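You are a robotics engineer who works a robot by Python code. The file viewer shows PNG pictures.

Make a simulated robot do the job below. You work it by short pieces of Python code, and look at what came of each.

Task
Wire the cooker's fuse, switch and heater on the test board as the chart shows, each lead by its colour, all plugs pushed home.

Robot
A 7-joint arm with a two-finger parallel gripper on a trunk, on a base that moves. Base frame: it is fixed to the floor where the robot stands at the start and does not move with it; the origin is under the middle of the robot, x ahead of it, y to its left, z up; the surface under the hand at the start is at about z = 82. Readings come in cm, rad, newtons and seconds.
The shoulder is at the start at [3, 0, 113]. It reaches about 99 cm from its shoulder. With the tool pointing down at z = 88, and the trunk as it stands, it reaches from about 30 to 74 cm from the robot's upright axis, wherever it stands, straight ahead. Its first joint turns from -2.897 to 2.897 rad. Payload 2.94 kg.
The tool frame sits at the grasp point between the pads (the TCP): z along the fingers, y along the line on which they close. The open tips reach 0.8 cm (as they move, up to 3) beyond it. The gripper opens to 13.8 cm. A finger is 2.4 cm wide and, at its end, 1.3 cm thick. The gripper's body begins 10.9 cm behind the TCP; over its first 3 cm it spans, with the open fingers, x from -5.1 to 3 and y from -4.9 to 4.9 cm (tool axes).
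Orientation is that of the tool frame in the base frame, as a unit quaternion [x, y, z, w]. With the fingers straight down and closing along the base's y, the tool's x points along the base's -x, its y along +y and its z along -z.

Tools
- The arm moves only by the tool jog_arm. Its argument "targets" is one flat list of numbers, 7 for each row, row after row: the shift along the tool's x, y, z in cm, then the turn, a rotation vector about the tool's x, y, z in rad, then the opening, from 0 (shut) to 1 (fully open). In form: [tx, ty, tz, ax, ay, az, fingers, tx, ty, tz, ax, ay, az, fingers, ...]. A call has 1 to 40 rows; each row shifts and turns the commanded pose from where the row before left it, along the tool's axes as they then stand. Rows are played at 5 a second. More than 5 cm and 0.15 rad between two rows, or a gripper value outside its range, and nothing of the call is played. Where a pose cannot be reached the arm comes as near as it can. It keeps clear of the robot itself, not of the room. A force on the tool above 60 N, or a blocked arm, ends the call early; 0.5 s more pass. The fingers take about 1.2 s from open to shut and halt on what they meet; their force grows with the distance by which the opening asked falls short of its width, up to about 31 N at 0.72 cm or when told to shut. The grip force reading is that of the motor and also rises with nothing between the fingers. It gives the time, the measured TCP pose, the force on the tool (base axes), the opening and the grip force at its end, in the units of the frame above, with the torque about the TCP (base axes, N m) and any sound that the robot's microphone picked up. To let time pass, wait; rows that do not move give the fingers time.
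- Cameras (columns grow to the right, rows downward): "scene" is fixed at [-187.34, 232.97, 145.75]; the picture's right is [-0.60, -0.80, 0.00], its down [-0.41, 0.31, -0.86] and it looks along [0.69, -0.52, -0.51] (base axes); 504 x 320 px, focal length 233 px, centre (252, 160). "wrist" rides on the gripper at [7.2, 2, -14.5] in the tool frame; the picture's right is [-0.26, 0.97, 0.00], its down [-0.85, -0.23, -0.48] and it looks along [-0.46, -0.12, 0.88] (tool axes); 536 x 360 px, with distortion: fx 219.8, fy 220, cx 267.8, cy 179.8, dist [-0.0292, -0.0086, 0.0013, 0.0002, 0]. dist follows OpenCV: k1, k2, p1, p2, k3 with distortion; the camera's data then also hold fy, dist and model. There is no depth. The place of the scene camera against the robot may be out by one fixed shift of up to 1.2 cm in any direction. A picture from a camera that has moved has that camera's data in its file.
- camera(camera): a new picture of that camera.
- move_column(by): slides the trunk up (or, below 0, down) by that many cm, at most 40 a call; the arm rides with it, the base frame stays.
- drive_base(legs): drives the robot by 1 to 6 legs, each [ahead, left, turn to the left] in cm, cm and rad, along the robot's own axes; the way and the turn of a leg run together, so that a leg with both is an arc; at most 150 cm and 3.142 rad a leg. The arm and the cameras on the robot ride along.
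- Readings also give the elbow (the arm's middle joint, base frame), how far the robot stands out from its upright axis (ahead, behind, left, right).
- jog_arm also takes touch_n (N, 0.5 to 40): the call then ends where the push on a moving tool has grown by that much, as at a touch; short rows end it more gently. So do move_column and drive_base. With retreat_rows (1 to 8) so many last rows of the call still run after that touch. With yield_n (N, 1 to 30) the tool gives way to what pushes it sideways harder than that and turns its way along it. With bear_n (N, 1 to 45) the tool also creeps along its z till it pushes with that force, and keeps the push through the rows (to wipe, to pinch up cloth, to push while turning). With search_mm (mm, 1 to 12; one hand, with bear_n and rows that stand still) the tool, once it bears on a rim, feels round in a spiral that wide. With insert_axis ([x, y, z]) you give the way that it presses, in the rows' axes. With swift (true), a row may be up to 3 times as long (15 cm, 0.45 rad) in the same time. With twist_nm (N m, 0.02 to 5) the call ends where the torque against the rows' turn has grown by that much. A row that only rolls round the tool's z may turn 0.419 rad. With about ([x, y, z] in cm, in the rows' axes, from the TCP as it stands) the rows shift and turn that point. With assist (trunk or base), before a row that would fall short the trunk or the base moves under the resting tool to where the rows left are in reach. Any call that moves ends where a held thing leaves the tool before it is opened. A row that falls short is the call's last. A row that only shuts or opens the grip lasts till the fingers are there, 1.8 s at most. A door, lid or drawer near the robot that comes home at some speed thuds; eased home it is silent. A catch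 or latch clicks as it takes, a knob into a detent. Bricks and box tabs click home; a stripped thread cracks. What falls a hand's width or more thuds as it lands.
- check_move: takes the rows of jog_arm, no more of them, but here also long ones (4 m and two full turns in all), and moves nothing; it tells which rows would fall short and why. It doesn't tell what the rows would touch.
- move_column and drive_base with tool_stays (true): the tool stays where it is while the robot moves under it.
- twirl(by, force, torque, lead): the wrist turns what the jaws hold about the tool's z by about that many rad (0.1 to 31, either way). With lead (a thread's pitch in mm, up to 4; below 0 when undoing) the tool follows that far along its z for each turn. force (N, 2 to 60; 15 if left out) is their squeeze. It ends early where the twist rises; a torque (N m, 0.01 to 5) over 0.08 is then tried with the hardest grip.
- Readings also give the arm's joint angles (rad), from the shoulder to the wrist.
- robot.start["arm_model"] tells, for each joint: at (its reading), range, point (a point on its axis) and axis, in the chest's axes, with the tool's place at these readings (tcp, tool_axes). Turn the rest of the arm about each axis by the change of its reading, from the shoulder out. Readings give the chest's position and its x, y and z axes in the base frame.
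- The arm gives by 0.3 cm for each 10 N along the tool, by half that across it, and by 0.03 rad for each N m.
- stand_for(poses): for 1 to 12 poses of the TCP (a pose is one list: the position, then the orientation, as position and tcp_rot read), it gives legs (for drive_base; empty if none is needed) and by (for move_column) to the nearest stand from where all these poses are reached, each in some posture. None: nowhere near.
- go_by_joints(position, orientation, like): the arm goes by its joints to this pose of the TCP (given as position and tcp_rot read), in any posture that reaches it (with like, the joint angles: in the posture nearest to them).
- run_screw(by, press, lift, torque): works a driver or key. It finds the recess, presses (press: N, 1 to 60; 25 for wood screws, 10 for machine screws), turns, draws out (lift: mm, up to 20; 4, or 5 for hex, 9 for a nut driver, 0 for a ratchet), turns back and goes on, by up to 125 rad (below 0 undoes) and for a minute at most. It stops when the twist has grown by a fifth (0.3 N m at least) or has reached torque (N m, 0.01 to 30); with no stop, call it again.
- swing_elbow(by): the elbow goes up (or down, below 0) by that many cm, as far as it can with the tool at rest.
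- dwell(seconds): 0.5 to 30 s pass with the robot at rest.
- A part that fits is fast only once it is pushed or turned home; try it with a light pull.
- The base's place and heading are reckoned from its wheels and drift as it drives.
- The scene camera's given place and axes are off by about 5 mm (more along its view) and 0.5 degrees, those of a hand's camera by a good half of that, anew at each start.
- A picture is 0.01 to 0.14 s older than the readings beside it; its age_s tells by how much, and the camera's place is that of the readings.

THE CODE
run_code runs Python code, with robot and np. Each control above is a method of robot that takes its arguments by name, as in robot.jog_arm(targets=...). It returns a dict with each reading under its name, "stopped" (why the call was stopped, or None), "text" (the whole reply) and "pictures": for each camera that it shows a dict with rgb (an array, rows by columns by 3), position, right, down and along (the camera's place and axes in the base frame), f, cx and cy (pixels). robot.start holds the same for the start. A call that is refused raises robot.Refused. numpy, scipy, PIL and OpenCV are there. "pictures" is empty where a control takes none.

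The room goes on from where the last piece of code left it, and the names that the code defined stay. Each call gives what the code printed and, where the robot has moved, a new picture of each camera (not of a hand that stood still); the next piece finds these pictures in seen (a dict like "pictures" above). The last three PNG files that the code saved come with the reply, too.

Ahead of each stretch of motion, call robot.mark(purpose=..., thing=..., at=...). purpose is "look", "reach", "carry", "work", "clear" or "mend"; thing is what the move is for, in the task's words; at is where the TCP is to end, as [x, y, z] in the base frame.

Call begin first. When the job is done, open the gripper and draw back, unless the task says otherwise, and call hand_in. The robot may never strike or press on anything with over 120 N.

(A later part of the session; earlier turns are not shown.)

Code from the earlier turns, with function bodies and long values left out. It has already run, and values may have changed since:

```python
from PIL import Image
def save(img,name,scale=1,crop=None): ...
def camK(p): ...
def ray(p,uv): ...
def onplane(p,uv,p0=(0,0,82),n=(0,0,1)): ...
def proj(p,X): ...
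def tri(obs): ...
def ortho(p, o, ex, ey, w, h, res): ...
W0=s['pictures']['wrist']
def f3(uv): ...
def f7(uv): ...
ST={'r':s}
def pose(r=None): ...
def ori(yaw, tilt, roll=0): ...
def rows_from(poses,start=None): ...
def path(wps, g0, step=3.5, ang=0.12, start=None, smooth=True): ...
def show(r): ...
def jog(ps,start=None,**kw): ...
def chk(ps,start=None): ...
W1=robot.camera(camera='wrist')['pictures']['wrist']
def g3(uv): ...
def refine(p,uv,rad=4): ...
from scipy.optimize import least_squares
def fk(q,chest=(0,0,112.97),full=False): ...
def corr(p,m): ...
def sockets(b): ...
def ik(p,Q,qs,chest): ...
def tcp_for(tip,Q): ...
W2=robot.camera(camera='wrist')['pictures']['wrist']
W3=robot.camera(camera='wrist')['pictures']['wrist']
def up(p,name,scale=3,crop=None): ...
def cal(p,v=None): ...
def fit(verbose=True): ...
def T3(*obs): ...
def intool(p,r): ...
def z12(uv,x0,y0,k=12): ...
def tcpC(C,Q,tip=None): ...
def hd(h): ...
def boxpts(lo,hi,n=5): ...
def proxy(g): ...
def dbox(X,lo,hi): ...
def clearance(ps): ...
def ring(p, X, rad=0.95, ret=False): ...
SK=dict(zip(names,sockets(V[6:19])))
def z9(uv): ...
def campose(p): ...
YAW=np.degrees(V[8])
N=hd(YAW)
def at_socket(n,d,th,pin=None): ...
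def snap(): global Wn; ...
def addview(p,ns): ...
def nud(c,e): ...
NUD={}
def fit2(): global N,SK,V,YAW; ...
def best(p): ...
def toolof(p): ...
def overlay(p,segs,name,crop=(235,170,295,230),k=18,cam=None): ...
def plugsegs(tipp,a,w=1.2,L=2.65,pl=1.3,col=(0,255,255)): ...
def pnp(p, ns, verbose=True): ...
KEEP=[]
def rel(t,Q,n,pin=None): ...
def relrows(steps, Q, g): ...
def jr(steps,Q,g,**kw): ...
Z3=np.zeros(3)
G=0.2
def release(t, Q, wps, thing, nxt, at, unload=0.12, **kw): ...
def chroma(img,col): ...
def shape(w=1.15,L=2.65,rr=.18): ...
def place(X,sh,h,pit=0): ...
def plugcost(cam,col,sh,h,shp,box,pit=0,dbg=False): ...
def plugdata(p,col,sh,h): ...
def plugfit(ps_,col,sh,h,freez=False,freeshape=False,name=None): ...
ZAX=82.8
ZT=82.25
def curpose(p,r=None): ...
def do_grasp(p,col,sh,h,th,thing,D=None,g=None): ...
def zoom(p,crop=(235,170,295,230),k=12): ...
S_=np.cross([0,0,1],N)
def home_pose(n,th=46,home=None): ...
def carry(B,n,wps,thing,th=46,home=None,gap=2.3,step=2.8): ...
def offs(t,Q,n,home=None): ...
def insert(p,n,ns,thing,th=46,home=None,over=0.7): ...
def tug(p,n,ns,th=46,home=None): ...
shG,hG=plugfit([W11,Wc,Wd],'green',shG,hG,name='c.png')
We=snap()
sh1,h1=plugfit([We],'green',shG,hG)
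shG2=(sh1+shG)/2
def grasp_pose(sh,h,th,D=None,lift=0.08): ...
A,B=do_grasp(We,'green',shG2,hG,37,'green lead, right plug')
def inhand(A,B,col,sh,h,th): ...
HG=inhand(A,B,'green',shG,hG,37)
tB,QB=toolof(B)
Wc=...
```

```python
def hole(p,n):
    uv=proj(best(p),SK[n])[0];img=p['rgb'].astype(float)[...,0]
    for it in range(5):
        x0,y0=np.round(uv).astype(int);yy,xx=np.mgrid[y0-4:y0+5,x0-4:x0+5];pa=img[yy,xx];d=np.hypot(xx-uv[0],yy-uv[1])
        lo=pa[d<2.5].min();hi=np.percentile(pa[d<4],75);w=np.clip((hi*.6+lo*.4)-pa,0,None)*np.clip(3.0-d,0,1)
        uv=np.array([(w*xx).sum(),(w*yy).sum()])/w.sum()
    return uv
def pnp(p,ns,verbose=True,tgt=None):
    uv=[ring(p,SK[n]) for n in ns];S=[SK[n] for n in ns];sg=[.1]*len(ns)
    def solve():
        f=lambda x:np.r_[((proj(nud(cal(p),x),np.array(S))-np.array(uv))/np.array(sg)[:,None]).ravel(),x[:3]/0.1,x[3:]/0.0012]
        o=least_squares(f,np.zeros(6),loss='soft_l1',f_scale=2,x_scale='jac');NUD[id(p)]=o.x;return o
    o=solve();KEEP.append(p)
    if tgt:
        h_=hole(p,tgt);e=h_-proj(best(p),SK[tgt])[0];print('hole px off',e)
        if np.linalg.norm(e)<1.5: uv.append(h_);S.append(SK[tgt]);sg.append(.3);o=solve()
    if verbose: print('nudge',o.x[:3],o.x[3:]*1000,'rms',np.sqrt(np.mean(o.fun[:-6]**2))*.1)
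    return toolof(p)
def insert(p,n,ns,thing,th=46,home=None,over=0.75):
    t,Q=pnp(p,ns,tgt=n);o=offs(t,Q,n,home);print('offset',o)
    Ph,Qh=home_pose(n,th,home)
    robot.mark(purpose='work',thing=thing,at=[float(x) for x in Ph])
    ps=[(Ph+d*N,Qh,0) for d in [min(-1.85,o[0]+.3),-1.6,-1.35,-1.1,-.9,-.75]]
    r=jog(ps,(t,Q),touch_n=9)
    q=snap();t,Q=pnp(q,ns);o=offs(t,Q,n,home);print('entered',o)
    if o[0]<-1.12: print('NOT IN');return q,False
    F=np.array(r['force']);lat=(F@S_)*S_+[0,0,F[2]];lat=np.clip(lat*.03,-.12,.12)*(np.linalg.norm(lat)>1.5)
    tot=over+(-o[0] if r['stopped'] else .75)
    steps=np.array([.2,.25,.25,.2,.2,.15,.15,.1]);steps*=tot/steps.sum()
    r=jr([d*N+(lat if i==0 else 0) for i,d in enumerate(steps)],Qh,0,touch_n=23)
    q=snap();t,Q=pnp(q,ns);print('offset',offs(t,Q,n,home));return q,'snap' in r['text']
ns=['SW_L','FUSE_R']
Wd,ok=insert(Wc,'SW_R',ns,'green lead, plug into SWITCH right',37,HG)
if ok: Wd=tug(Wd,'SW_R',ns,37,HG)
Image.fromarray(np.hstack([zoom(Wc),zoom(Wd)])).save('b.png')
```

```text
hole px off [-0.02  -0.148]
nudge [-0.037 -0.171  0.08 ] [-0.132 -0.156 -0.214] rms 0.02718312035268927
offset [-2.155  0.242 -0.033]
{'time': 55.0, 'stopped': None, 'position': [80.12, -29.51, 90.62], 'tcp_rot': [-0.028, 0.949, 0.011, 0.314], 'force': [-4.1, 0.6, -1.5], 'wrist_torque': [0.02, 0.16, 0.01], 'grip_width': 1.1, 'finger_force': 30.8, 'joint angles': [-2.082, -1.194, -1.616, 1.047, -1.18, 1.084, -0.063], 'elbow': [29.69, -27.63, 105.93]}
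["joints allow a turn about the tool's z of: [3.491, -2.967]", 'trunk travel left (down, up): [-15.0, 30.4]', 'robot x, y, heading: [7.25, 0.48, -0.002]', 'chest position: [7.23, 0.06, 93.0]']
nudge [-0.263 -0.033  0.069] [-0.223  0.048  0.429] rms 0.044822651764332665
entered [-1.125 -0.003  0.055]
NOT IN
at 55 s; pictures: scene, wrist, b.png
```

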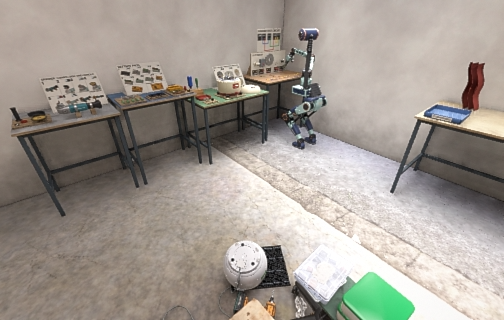

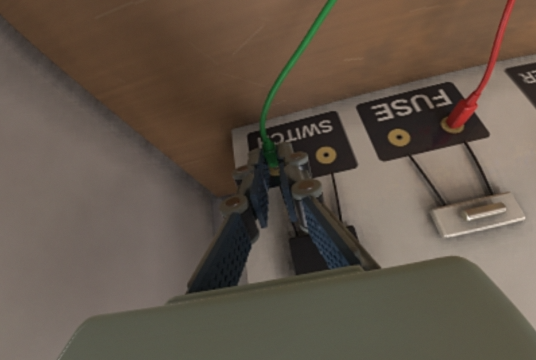

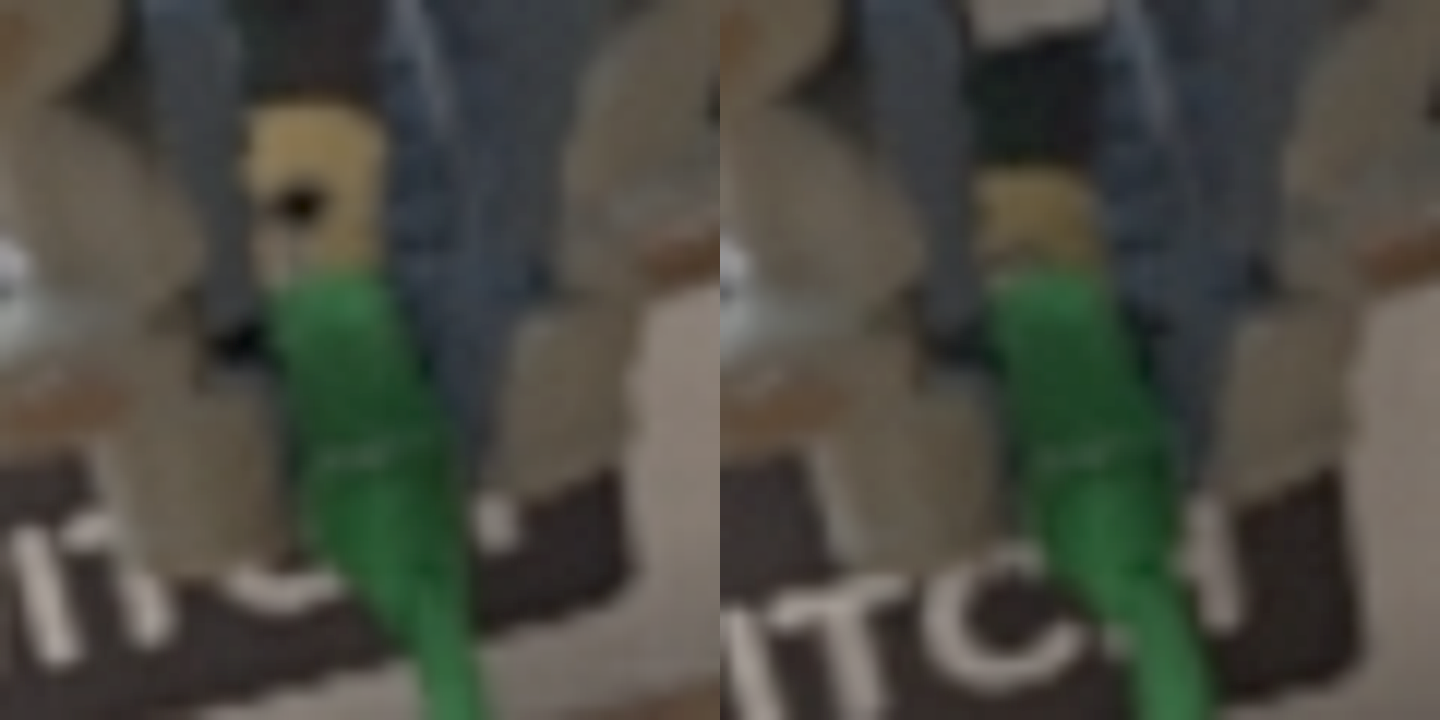

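```python
Qh=ori(YAW,37)
steps=np.array([.2,.25,.25,.2,.2,.15,.15,.1])
r=jr([d*N+(np.array([0,0,-.03]) if i==0 else 0) for i,d in enumerate(steps)],Qh,0,touch_n=19)
Wd=snap();t,Q=pnp(Wd,ns);print(offs(t,Q,'SW_R',HG))
if 'snap' in r['text']: Wd=tug(Wd,'SW_R',ns,37,HG)
Image.fromarray(np.hstack([zoom(Wc),zoom(Wd)])).save('b.png')
```

```text
{'time': 57.0, 'stopped': None, 'position': [81.21, -29.6, 90.73], 'tcp_rot': [-0.029, 0.951, 0.012, 0.308], 'force': [-19.8, 3.3, 1.0], 'wrist_torque': [0.09, 0.34, 0.13], 'grip_width': 1.1, 'finger_force': 30.8, 'joint angles': [-2.136, -1.204, -1.625, 0.963, -1.175, 1.114, -0.096], 'elbow': [30.82, -26.63, 105.69]}
["joints allow a turn about the tool's z of: [3.491, -2.967]", 'trunk travel left (down, up): [-15.0, 30.4]', 'robot x, y, heading: [7.24, 0.48, -0.002]', 'chest position: [7.11, -0.01, 93.0]', 'heard: snap']
nudge [-0.094 -0.172  0.007] [-0.749  0.077  0.218] rms 0.05209398987861983
[-0.123 -0.01   0.037]
{'time': 58.0, 'stopped': None, 'position': [81.09, -29.56, 90.58], 'tcp_rot': [-0.029, 0.947, 0.011, 0.32], 'force': [8.0, 1.0, -2.8], 'wrist_torque': [0.03, -0.12, -0.06], 'grip_width': 1.1, 'finger_force': 31.3, 'joint angles': [-2.098, -1.199, -1.62, 1.026, -1.182, 1.07, -0.07], 'elbow': [29.89, -27.24, 105.86]}
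['mean force: [6.22, 0.41, -2.1]', "joints allow a turn about the tool's z of: [3.491, -2.967]", 'trunk travel left (down, up): [-15.0, 30.4]', 'robot x, y, heading: [7.26, 0.48, -0.002]', 'chest position: [7.44, -0.02, 92.91]']
nudge [-0.1   -0.186  0.01 ] [-0.563  0.082  0.096] rms 0.04040201663212988
after pull [-0.117 -0.005  0.008]
at 58 s; pictures: scene, wrist, b.png
```

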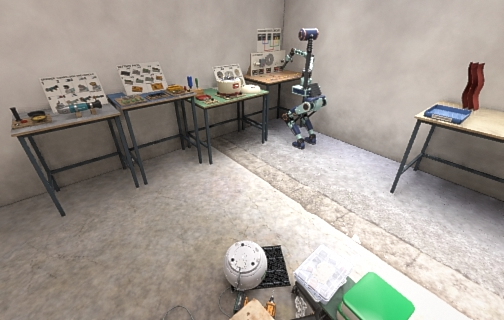

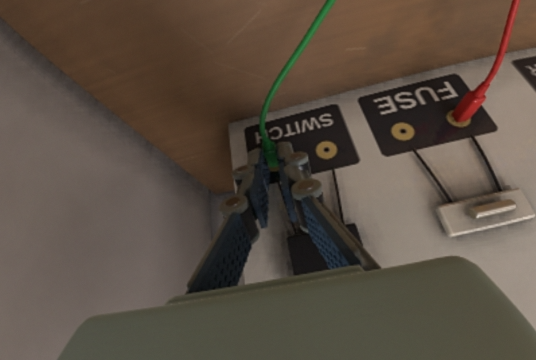

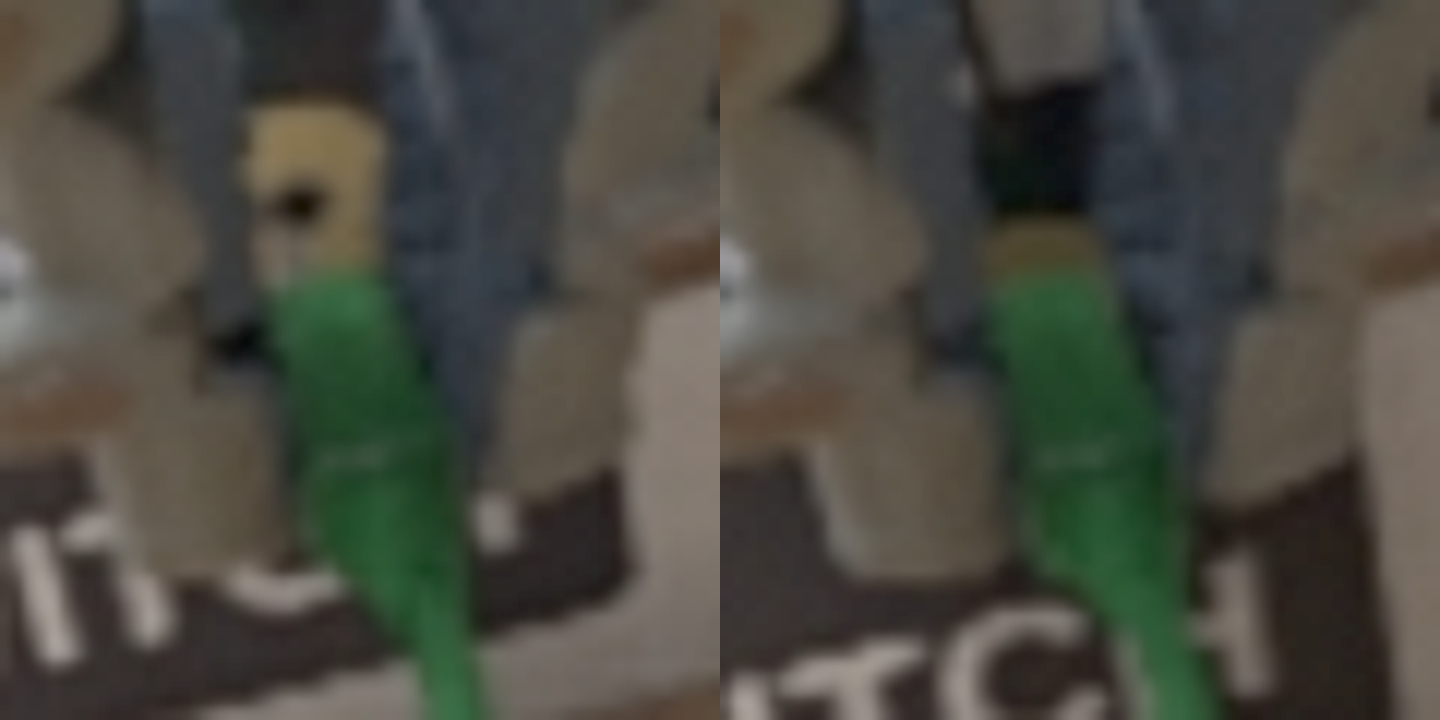

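```python
def tug(p,n,ns,th=46,home=None):
    Qh=ori(YAW,th);f=-np.array(ST['r']['force'])@N
    d=max(f,0)/23+0.15
    r=jr([-d*.55*N,-d*.35*N,-d*.1*N,Z3,Z3],Qh,0)
    q=snap();t,Q=pnp(q,ns);print('after pull',offs(t,Q,n,home));return q
PLUGGED=['SUP_R','FUSE_L','SW_R']
t,Q=toolof(Wd)
r=release(t,Q,[((73,-20,96),ori(10,39),G),((67,10,96),ori(58,42),G)],'green lead, plug in SWITCH right','green lead, left plug',(69.5,24,85),unload=.25,step=4)
We=snap();KEEP.append(We);up(We,'a.png')
```

```text
clear: [('tip-fs', 4.0), ('tip-SW_R', 4.0), ('tip-board', 6.1), ('tip-FUSE_L', 6.5), ('tip-supply', 6.8), ('tip-SUP_R', 7.6), ('tip-heater', 8.0)]
every row is in reach
{'time': 62.0, 'stopped': None, 'position': [67.02, 10.1, 96.01], 'tcp_rot': [-0.45, 0.819, 0.174, 0.311], 'force': [0.0, 0.0, 0.2], 'wrist_torque': [-0.03, 0.0, 0.0], 'grip_width': 2.79, 'finger_force': 0.2, 'joint angles': [-2.135, -1.192, -1.286, 1.663, -0.969, 1.093, -0.271], 'elbow': [30.76, -25.74, 107.15]}
["joints allow a turn about the tool's z of: [4.363, -2.793]", 'trunk travel left (down, up): [-15.0, 30.4]', 'robot x, y, heading: [7.25, 0.48, -0.002]', 'chest position: [7.23, -0.05, 93.0]']
at 62 s; pictures: scene, wrist, a.png
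```

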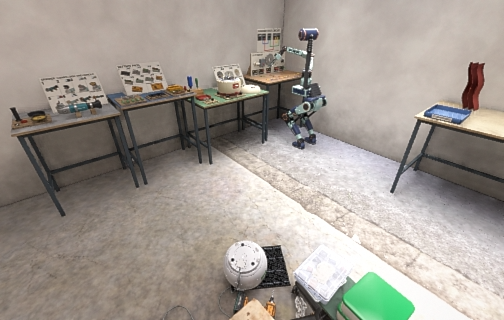

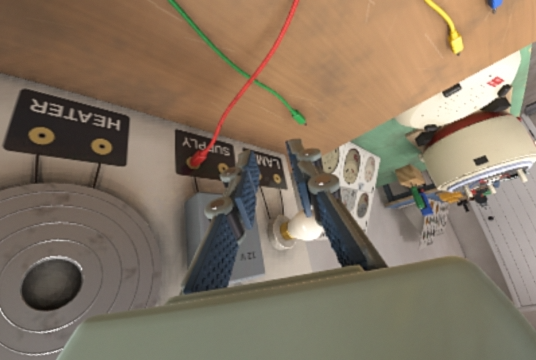

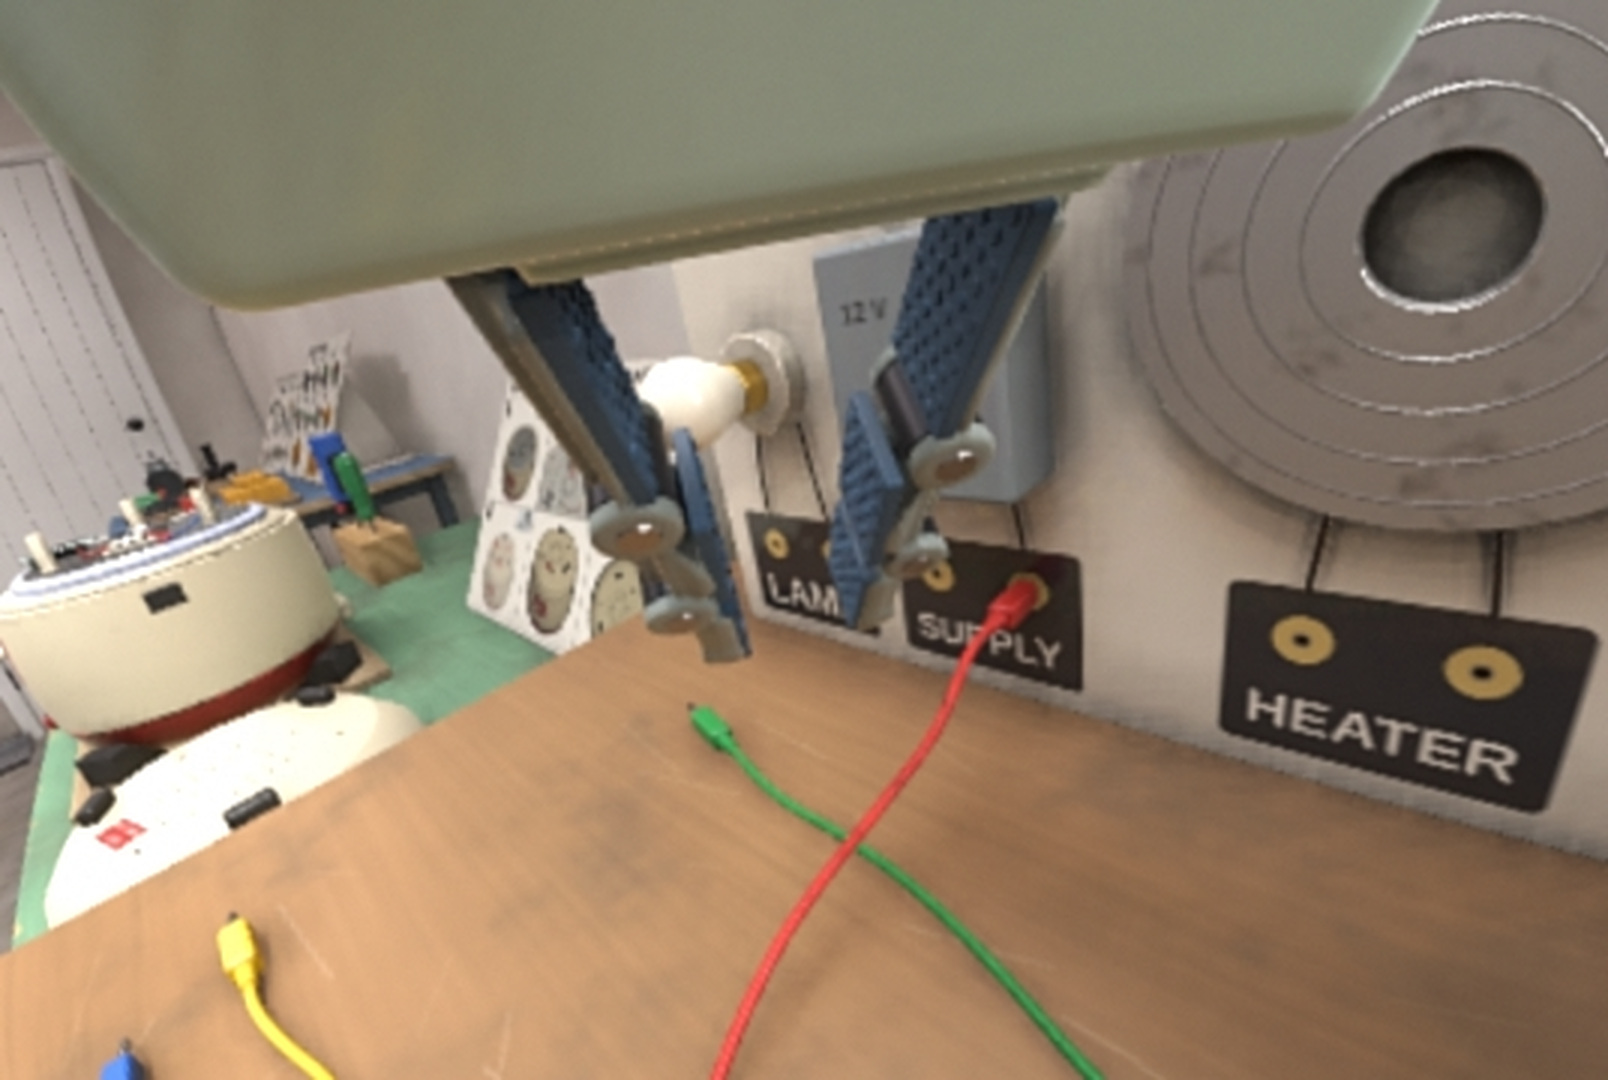

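```python
pnp(We,['HEAT_L','HEAT_R','LAMP_L'])
a,b=onplane(best(We),[g3((697,712)),g3((735,750))],(0,0,ZAX));print(a,b)
shG,hG=plugfit([We],'green',a,np.degrees(np.arctan2(*(a-b)[1::-1])),name='c.png')
print('bulb',tri([(best(W3),g3((225,657))),(best(We),g3((688,402))),(best(W1),g3((450,942)))]))
print('sup BR',tri([(best(We),g3((1012,503))),(best(W2),g3((640,610))),(best(W3),g3((628,652)))]))
print('sup TL',tri([(best(We),g3((815,262))),(best(W2),g3((465,475)))]))
for h in (hG,hG-5,hG-10):
    for th in(40,46):
        Pg,Qg=grasp_pose(shG,h,th);print(round(h),th,end=' ');clearance([(Pg+[0,0,.3],Qg,G),(Pg+[0,0,3],Qg,G)])
Image.fromarray(ortho(best(We),(85,42,82.55),(0,-1,0),(-1,0,0),50,45,20)).save('a.png')
```

```text
nudge [-0.092 -0.07   0.063] [ 0.044 -0.032  0.317] rms 0.01993508996184527
[70.967 25.49  82.8  ] [70.22  21.244 82.8  ]
green shoulder [70.903 25.121 82.8  ] heading 79.4 shape [1.02 2.7 ] cost 1.7
bulb (array([75.034, 25.813, 98.205]), [0.103, 0.096, 0.061])
sup BR (array([78.851, 11.005, 93.435]), [0.038, 0.149, 0.133])
sup TL (array([ 77.25 ,  17.882, 103.331]), [0.045, 0.045])
79 40 clear: [('tip-table', 0.1), ('body-supply', 2.6), ('link-supply', 2.6), ('link-SUP_R', 3.5), ('body-SUP_R', 3.8), ('wrist-supply', 4.4), ('link-bulb', 4.5)]
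79 46 clear: [('tip-table', 0.1), ('link-supply', 2.9), ('body-supply', 2.9), ('link-SUP_R', 3.0), ('body-SUP_R', 3.2), ('tip-supply', 4.7), ('wrist-supply', 4.8)]
74 40 clear: [('tip-table', 0.1), ('link-supply', 3.1), ('body-supply', 3.2), ('link-SUP_R', 4.1), ('link-bulb', 4.6), ('body-SUP_R', 4.7), ('tip-supply', 5.0)]
74 46 clear: [('tip-table', 0.1), ('link-supply', 3.4), ('body-supply', 3.7), ('link-SUP_R', 3.8), ('body-SUP_R', 4.3), ('link-table', 5.1), ('tip-supply', 5.3)]
69 40 clear: [('tip-table', 0.1), ('link-supply', 3.7), ('body-supply', 3.9), ('link-bulb', 4.8), ('link-SUP_R', 4.8), ('tip-supply', 5.5), ('body-bulb', 5.5)]
69 46 clear: [('tip-table', 0.1), ('link-supply', 4.0), ('body-supply', 4.4), ('link-SUP_R', 4.7), ('link-table', 5.1), ('body-SUP_R', 5.5), ('link-bulb', 5.5)]
at 62 s; pictures: c.png, a.png
```

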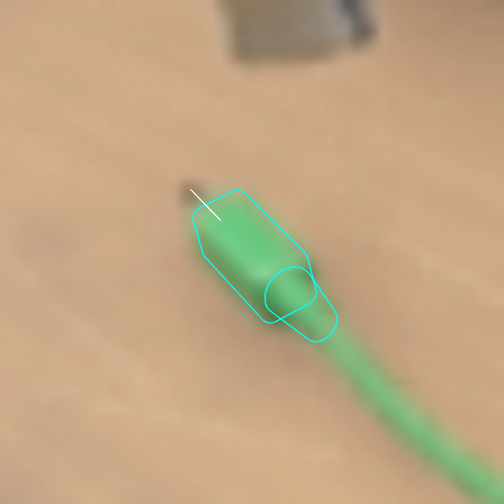

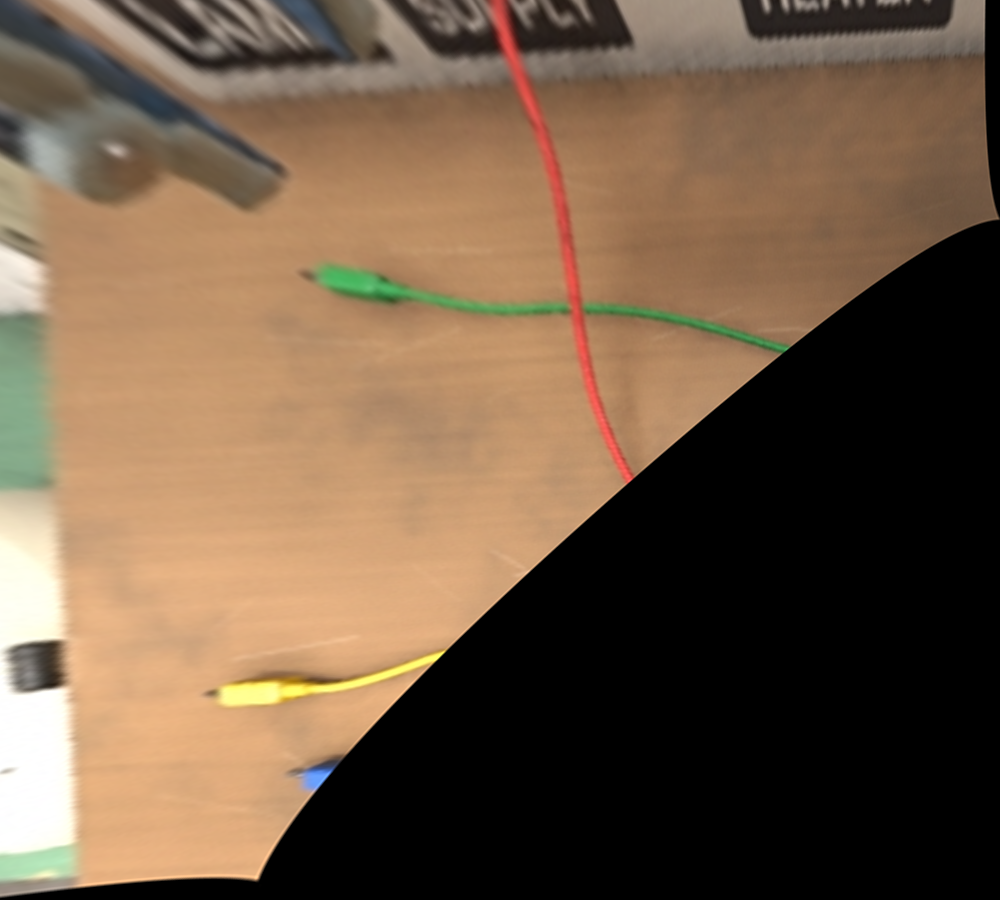

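```python
def approach(p,col,sh,h,th,thing,wps=[]):
    st=toolof(p);Pg,Qg=grasp_pose(sh,h,th)
    ps=path(wps+[(Pg+[0,0,3],Qg,G)],G,start=st);clearance(ps);c=chk(ps+[(Pg,Qg,G)],st)
    if 'every row' not in c['text']: return None
    robot.mark(purpose='reach',thing=thing,at=[float(x) for x in Pg])
    jog(ps,st);q=snap();KEEP.append(q);return q
Wf=approach(We,'green',shG,hG,40,'green lead, left plug')
pnp(Wf,['LAMP_L','LAMP_R'])
sh1,h1=plugfit([Wf],'green',shG,hG,name='b.png')
up(Wf,'a.png')
```

```text
clear: [('body-supply', 2.6), ('link-supply', 2.6), ('tip-table', 2.8), ('link-bulb', 4.5), ('tip-supply', 4.5), ('link-SUP_R', 4.5), ('wrist-supply', 4.8)]
every row is in reach
{'time': 63.5, 'stopped': None, 'position': [70.47, 22.12, 88.31], 'tcp_rot': [-0.598, 0.724, 0.222, 0.263], 'force': [0.2, 0.3, 0.5], 'wrist_torque': [-0.02, 0.01, -0.02], 'grip_width': 2.79, 'finger_force': 0.1, 'joint angles': [-2.525, -1.248, -1.534, 1.36, -0.827, 1.112, -0.695], 'elbow': [39.98, -16.97, 104.44]}
["joints allow a turn about the tool's z of: [4.363, -2.443]", 'trunk travel left (down, up): [-15.0, 30.4]', 'robot x, y, heading: [7.25, 0.48, -0.002]', 'chest position: [7.2, -0.12, 92.96]']
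nudge [-0.452 -0.38   0.144] [1.595 0.007 0.692] rms 1.8311165839624675
green shoulder [70.526 24.938 82.8  ] heading 80.1 shape [1.02 2.7 ] cost 4.2
at 63 s; pictures: scene, wrist, b.png, a.png
```

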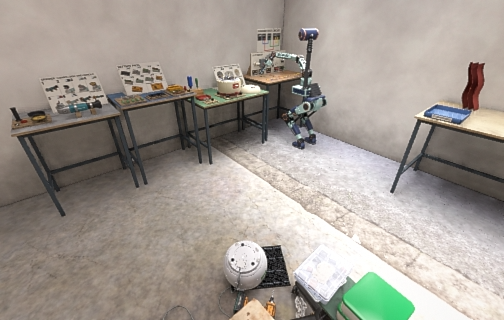

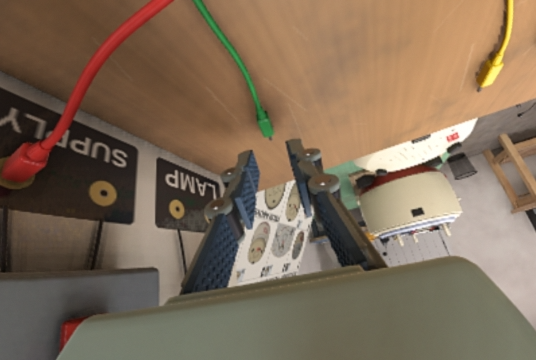

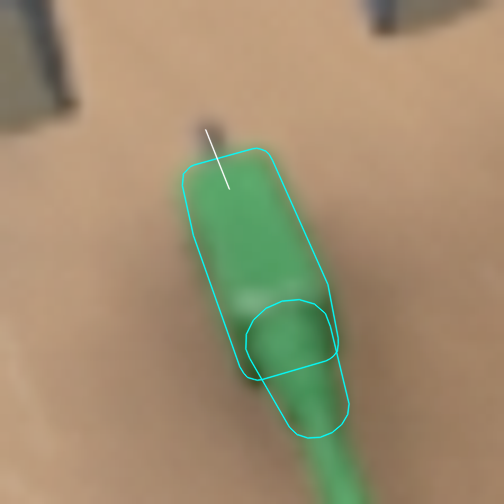

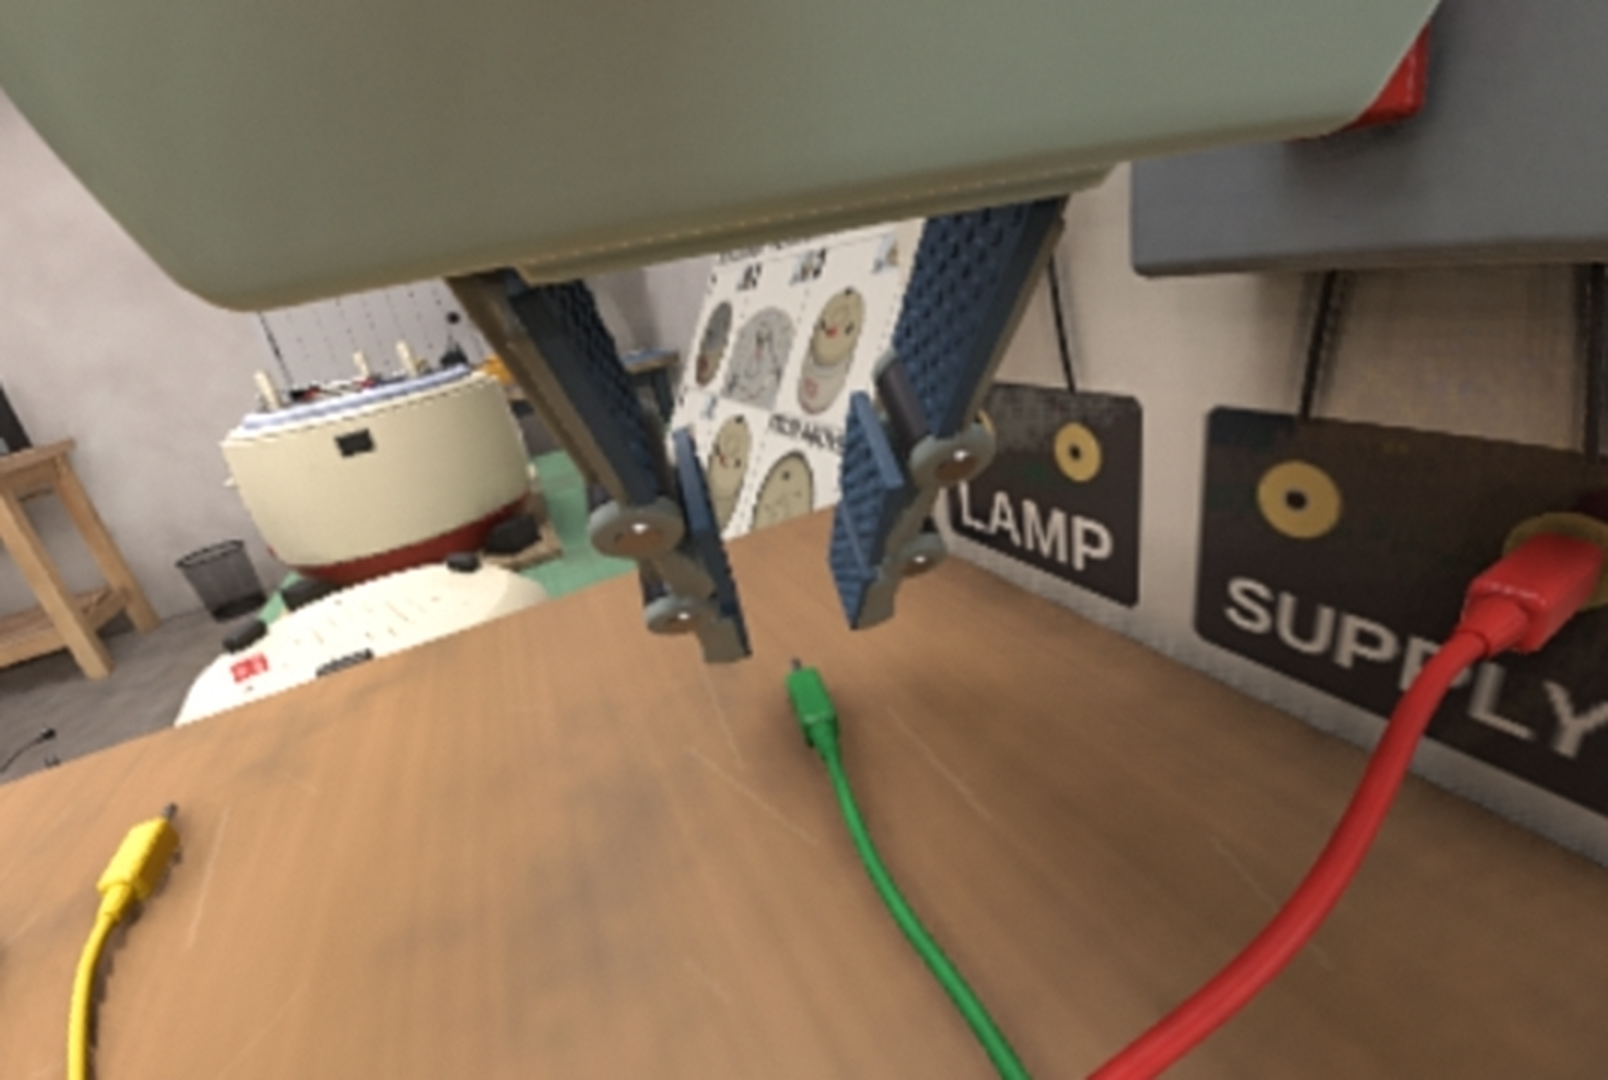

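```python
NUD.pop(id(Wf));pnp(Wf,['LAMP_R','SUP_L'])
sh1,h1=plugfit([Wf],'green',shG,hG)
shG,hG=plugfit([Wf,We],'green',sh1,h1)
A,B=do_grasp(Wf,'green',(sh1+shG)/2,hG,40,'green lead, left plug')
try:
    pnp(A,['LAMP_R','SUP_L']);NUD[id(B)]=NUD[id(A)]
except Exception as e: print(e)
HG=inhand(A,B,'green',shG,hG,40)
Image.fromarray(np.hstack([zoom(A),zoom(B)])).save('a.png')
```

```text
nudge [-0.022  0.077 -0.05 ] [-0.284  0.109  0.224] rms 0.018760043060957476
green shoulder [70.884 25.069 82.8  ] heading 79.9 shape [1.02 2.7 ] cost 5.2
green shoulder [70.887 25.079 82.8  ] heading 79.8 shape [1.02 2.7 ] cost 7.0
{'time': 65.3, 'stopped': None, 'position': [70.58, 22.06, 85.08], 'tcp_rot': [-0.601, 0.722, 0.218, 0.263], 'force': [-0.5, -1.1, -0.4], 'wrist_torque': [0.0, 0.02, 0.01], 'grip_width': 2.79, 'finger_force': 0.1, 'joint angles': [-2.52, -1.241, -1.621, 1.398, -0.785, 1.028, -0.749], 'elbow': [39.87, -17.07, 104.48]}
["joints allow a turn about the tool's z of: [4.363, -2.269]", 'trunk travel left (down, up): [-15.0, 30.4]', 'robot x, y, heading: [7.25, 0.48, -0.002]', 'chest position: [7.2, -0.11, 92.99]']
at [70.411 22.041 85.115] aim [70.357 22.139 85.07 ]
{'time': 66.2, 'stopped': None, 'position': [70.58, 22.06, 85.06], 'tcp_rot': [-0.601, 0.722, 0.218, 0.263], 'force': [-0.8, -0.3, -0.2], 'wrist_torque': [0.0, 0.03, -0.01], 'grip_width': 1.11, 'finger_force': 30.8, 'joint angles': [-2.52, -1.241, -1.621, 1.398, -0.785, 1.028, -0.749], 'elbow': [39.87, -17.07, 104.48]}
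['mean force: [-0.3, 0.37, 0.18]', "joints allow a turn about the tool's z of: [4.363, -2.269]", 'trunk travel left (down, up): [-15.0, 30.4]', 'robot x, y, heading: [7.25, 0.48, -0.002]', 'chest position: [7.2, -0.11, 92.98]']
at [70.41  22.04  85.102]
nudge [0.    0.048 0.005] [ 0.095 -0.008  0.029] rms 0.006171366642390569
green shoulder [70.89 25.06 82.8 ] heading 79.2 shape [1.02 2.7 ] cost 9.2
in hand (along,side,up): from picture [ 3.009  0.055 -2.322] from poses [ 3.026  0.148 -2.291]
home [ 3.097 -0.035 -2.366]
at 66 s; pictures: scene, wrist, c.png, a.png
```

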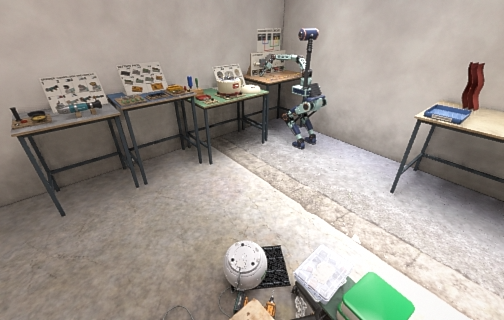

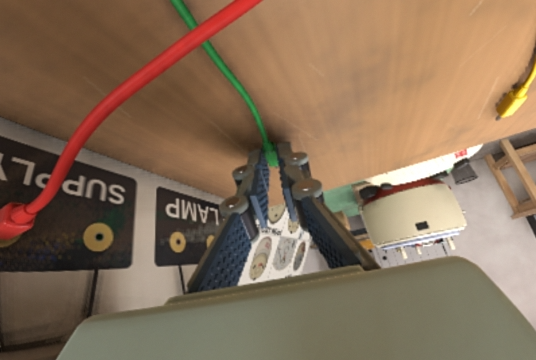

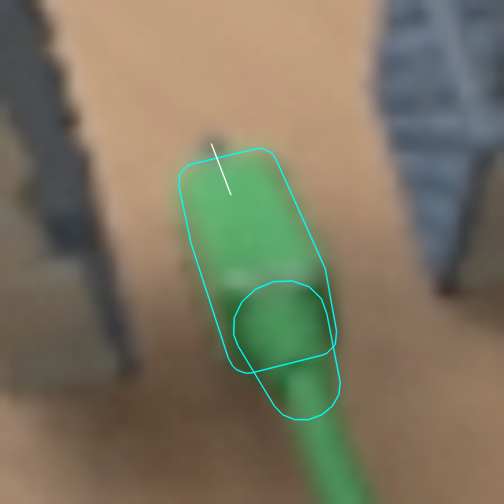

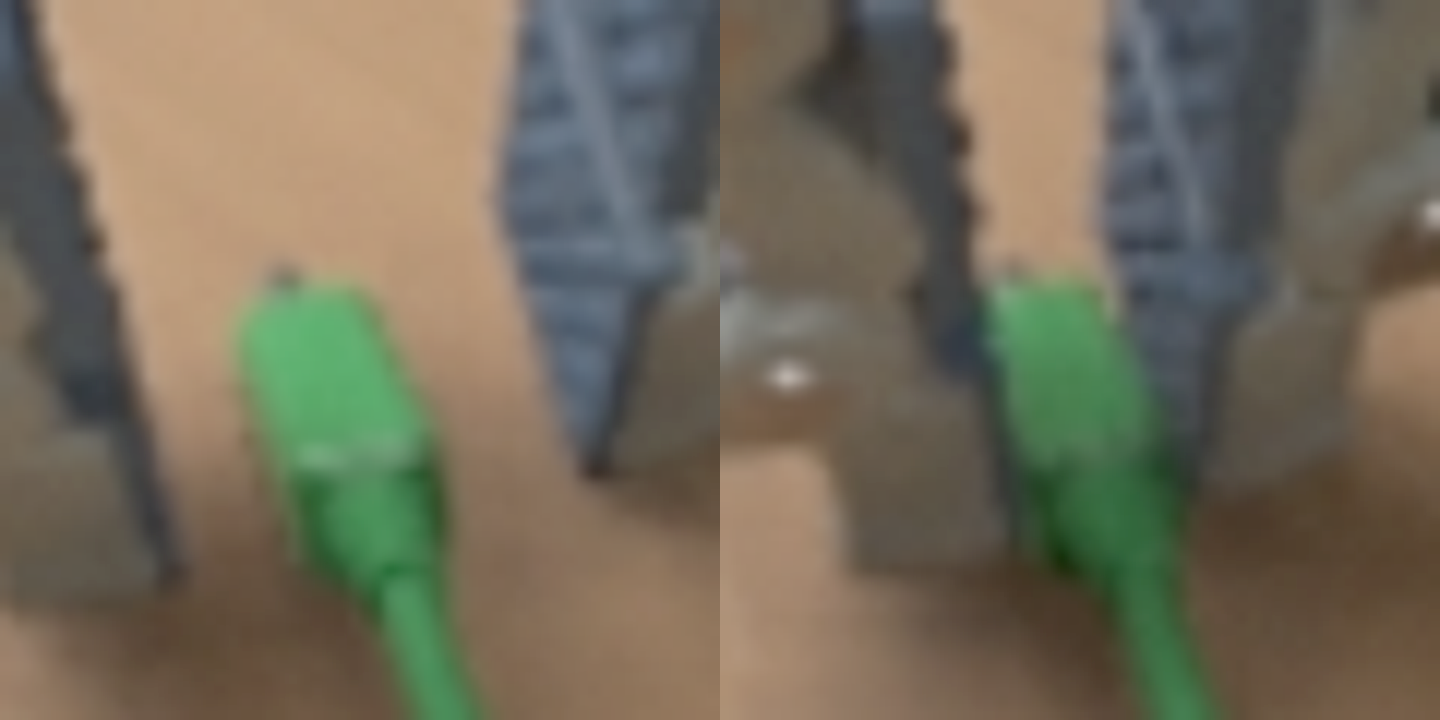

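```python
tB,QB=toolof(B)
Wc=carry(B,'HEAT_R',[(tB+[-.5,-.8,3.8],ori(76,40),0),((69,12,92.3),ori(45,40),0),((70.5,1.5,91.8),ori(15,40),0)],'green lead, plug to HEATER right',th=40,home=HG)
up(Wc,'a.png')
Image.fromarray(np.hstack([zoom(B),zoom(Wc)])).save('b.png')
```

```text
clear: [('tip-board', 2.9), ('tip-heater', 2.9), ('link-supply', 4.2), ('tip-SUP_R', 4.4), ('body-supply', 4.5), ('tip-table', 5.1), ('link-heater', 5.3)]
clear: [('tip-board', 0.6), ('tip-heater', 1.2), ('link-heater', 3.0), ('body-heater', 4.4), ('link-fs', 4.5), ('link-board', 5.1), ('tip-table', 5.2)]
every row is in reach
{'time': 69.4, 'stopped': None, 'position': [77.02, -3.06, 90.31], 'tcp_rot': [-0.027, 0.939, 0.01, 0.342], 'force': [-0.8, 1.1, 0.0], 'wrist_torque': [-0.01, -0.01, -0.02], 'grip_width': 1.11, 'finger_force': 30.9, 'joint angles': [-2.33, -0.604, -2.119, 1.669, -0.92, 0.538, 0.545], 'elbow': [27.34, -13.88, 121.57]}
["joints allow a turn about the tool's z of: [2.793, -3.665]", 'trunk travel left (down, up): [-15.0, 30.4]', 'robot x, y, heading: [7.25, 0.48, -0.002]', 'chest position: [7.2, -0.11, 92.99]']
at 69 s; pictures: scene, wrist, a.png, b.png
```

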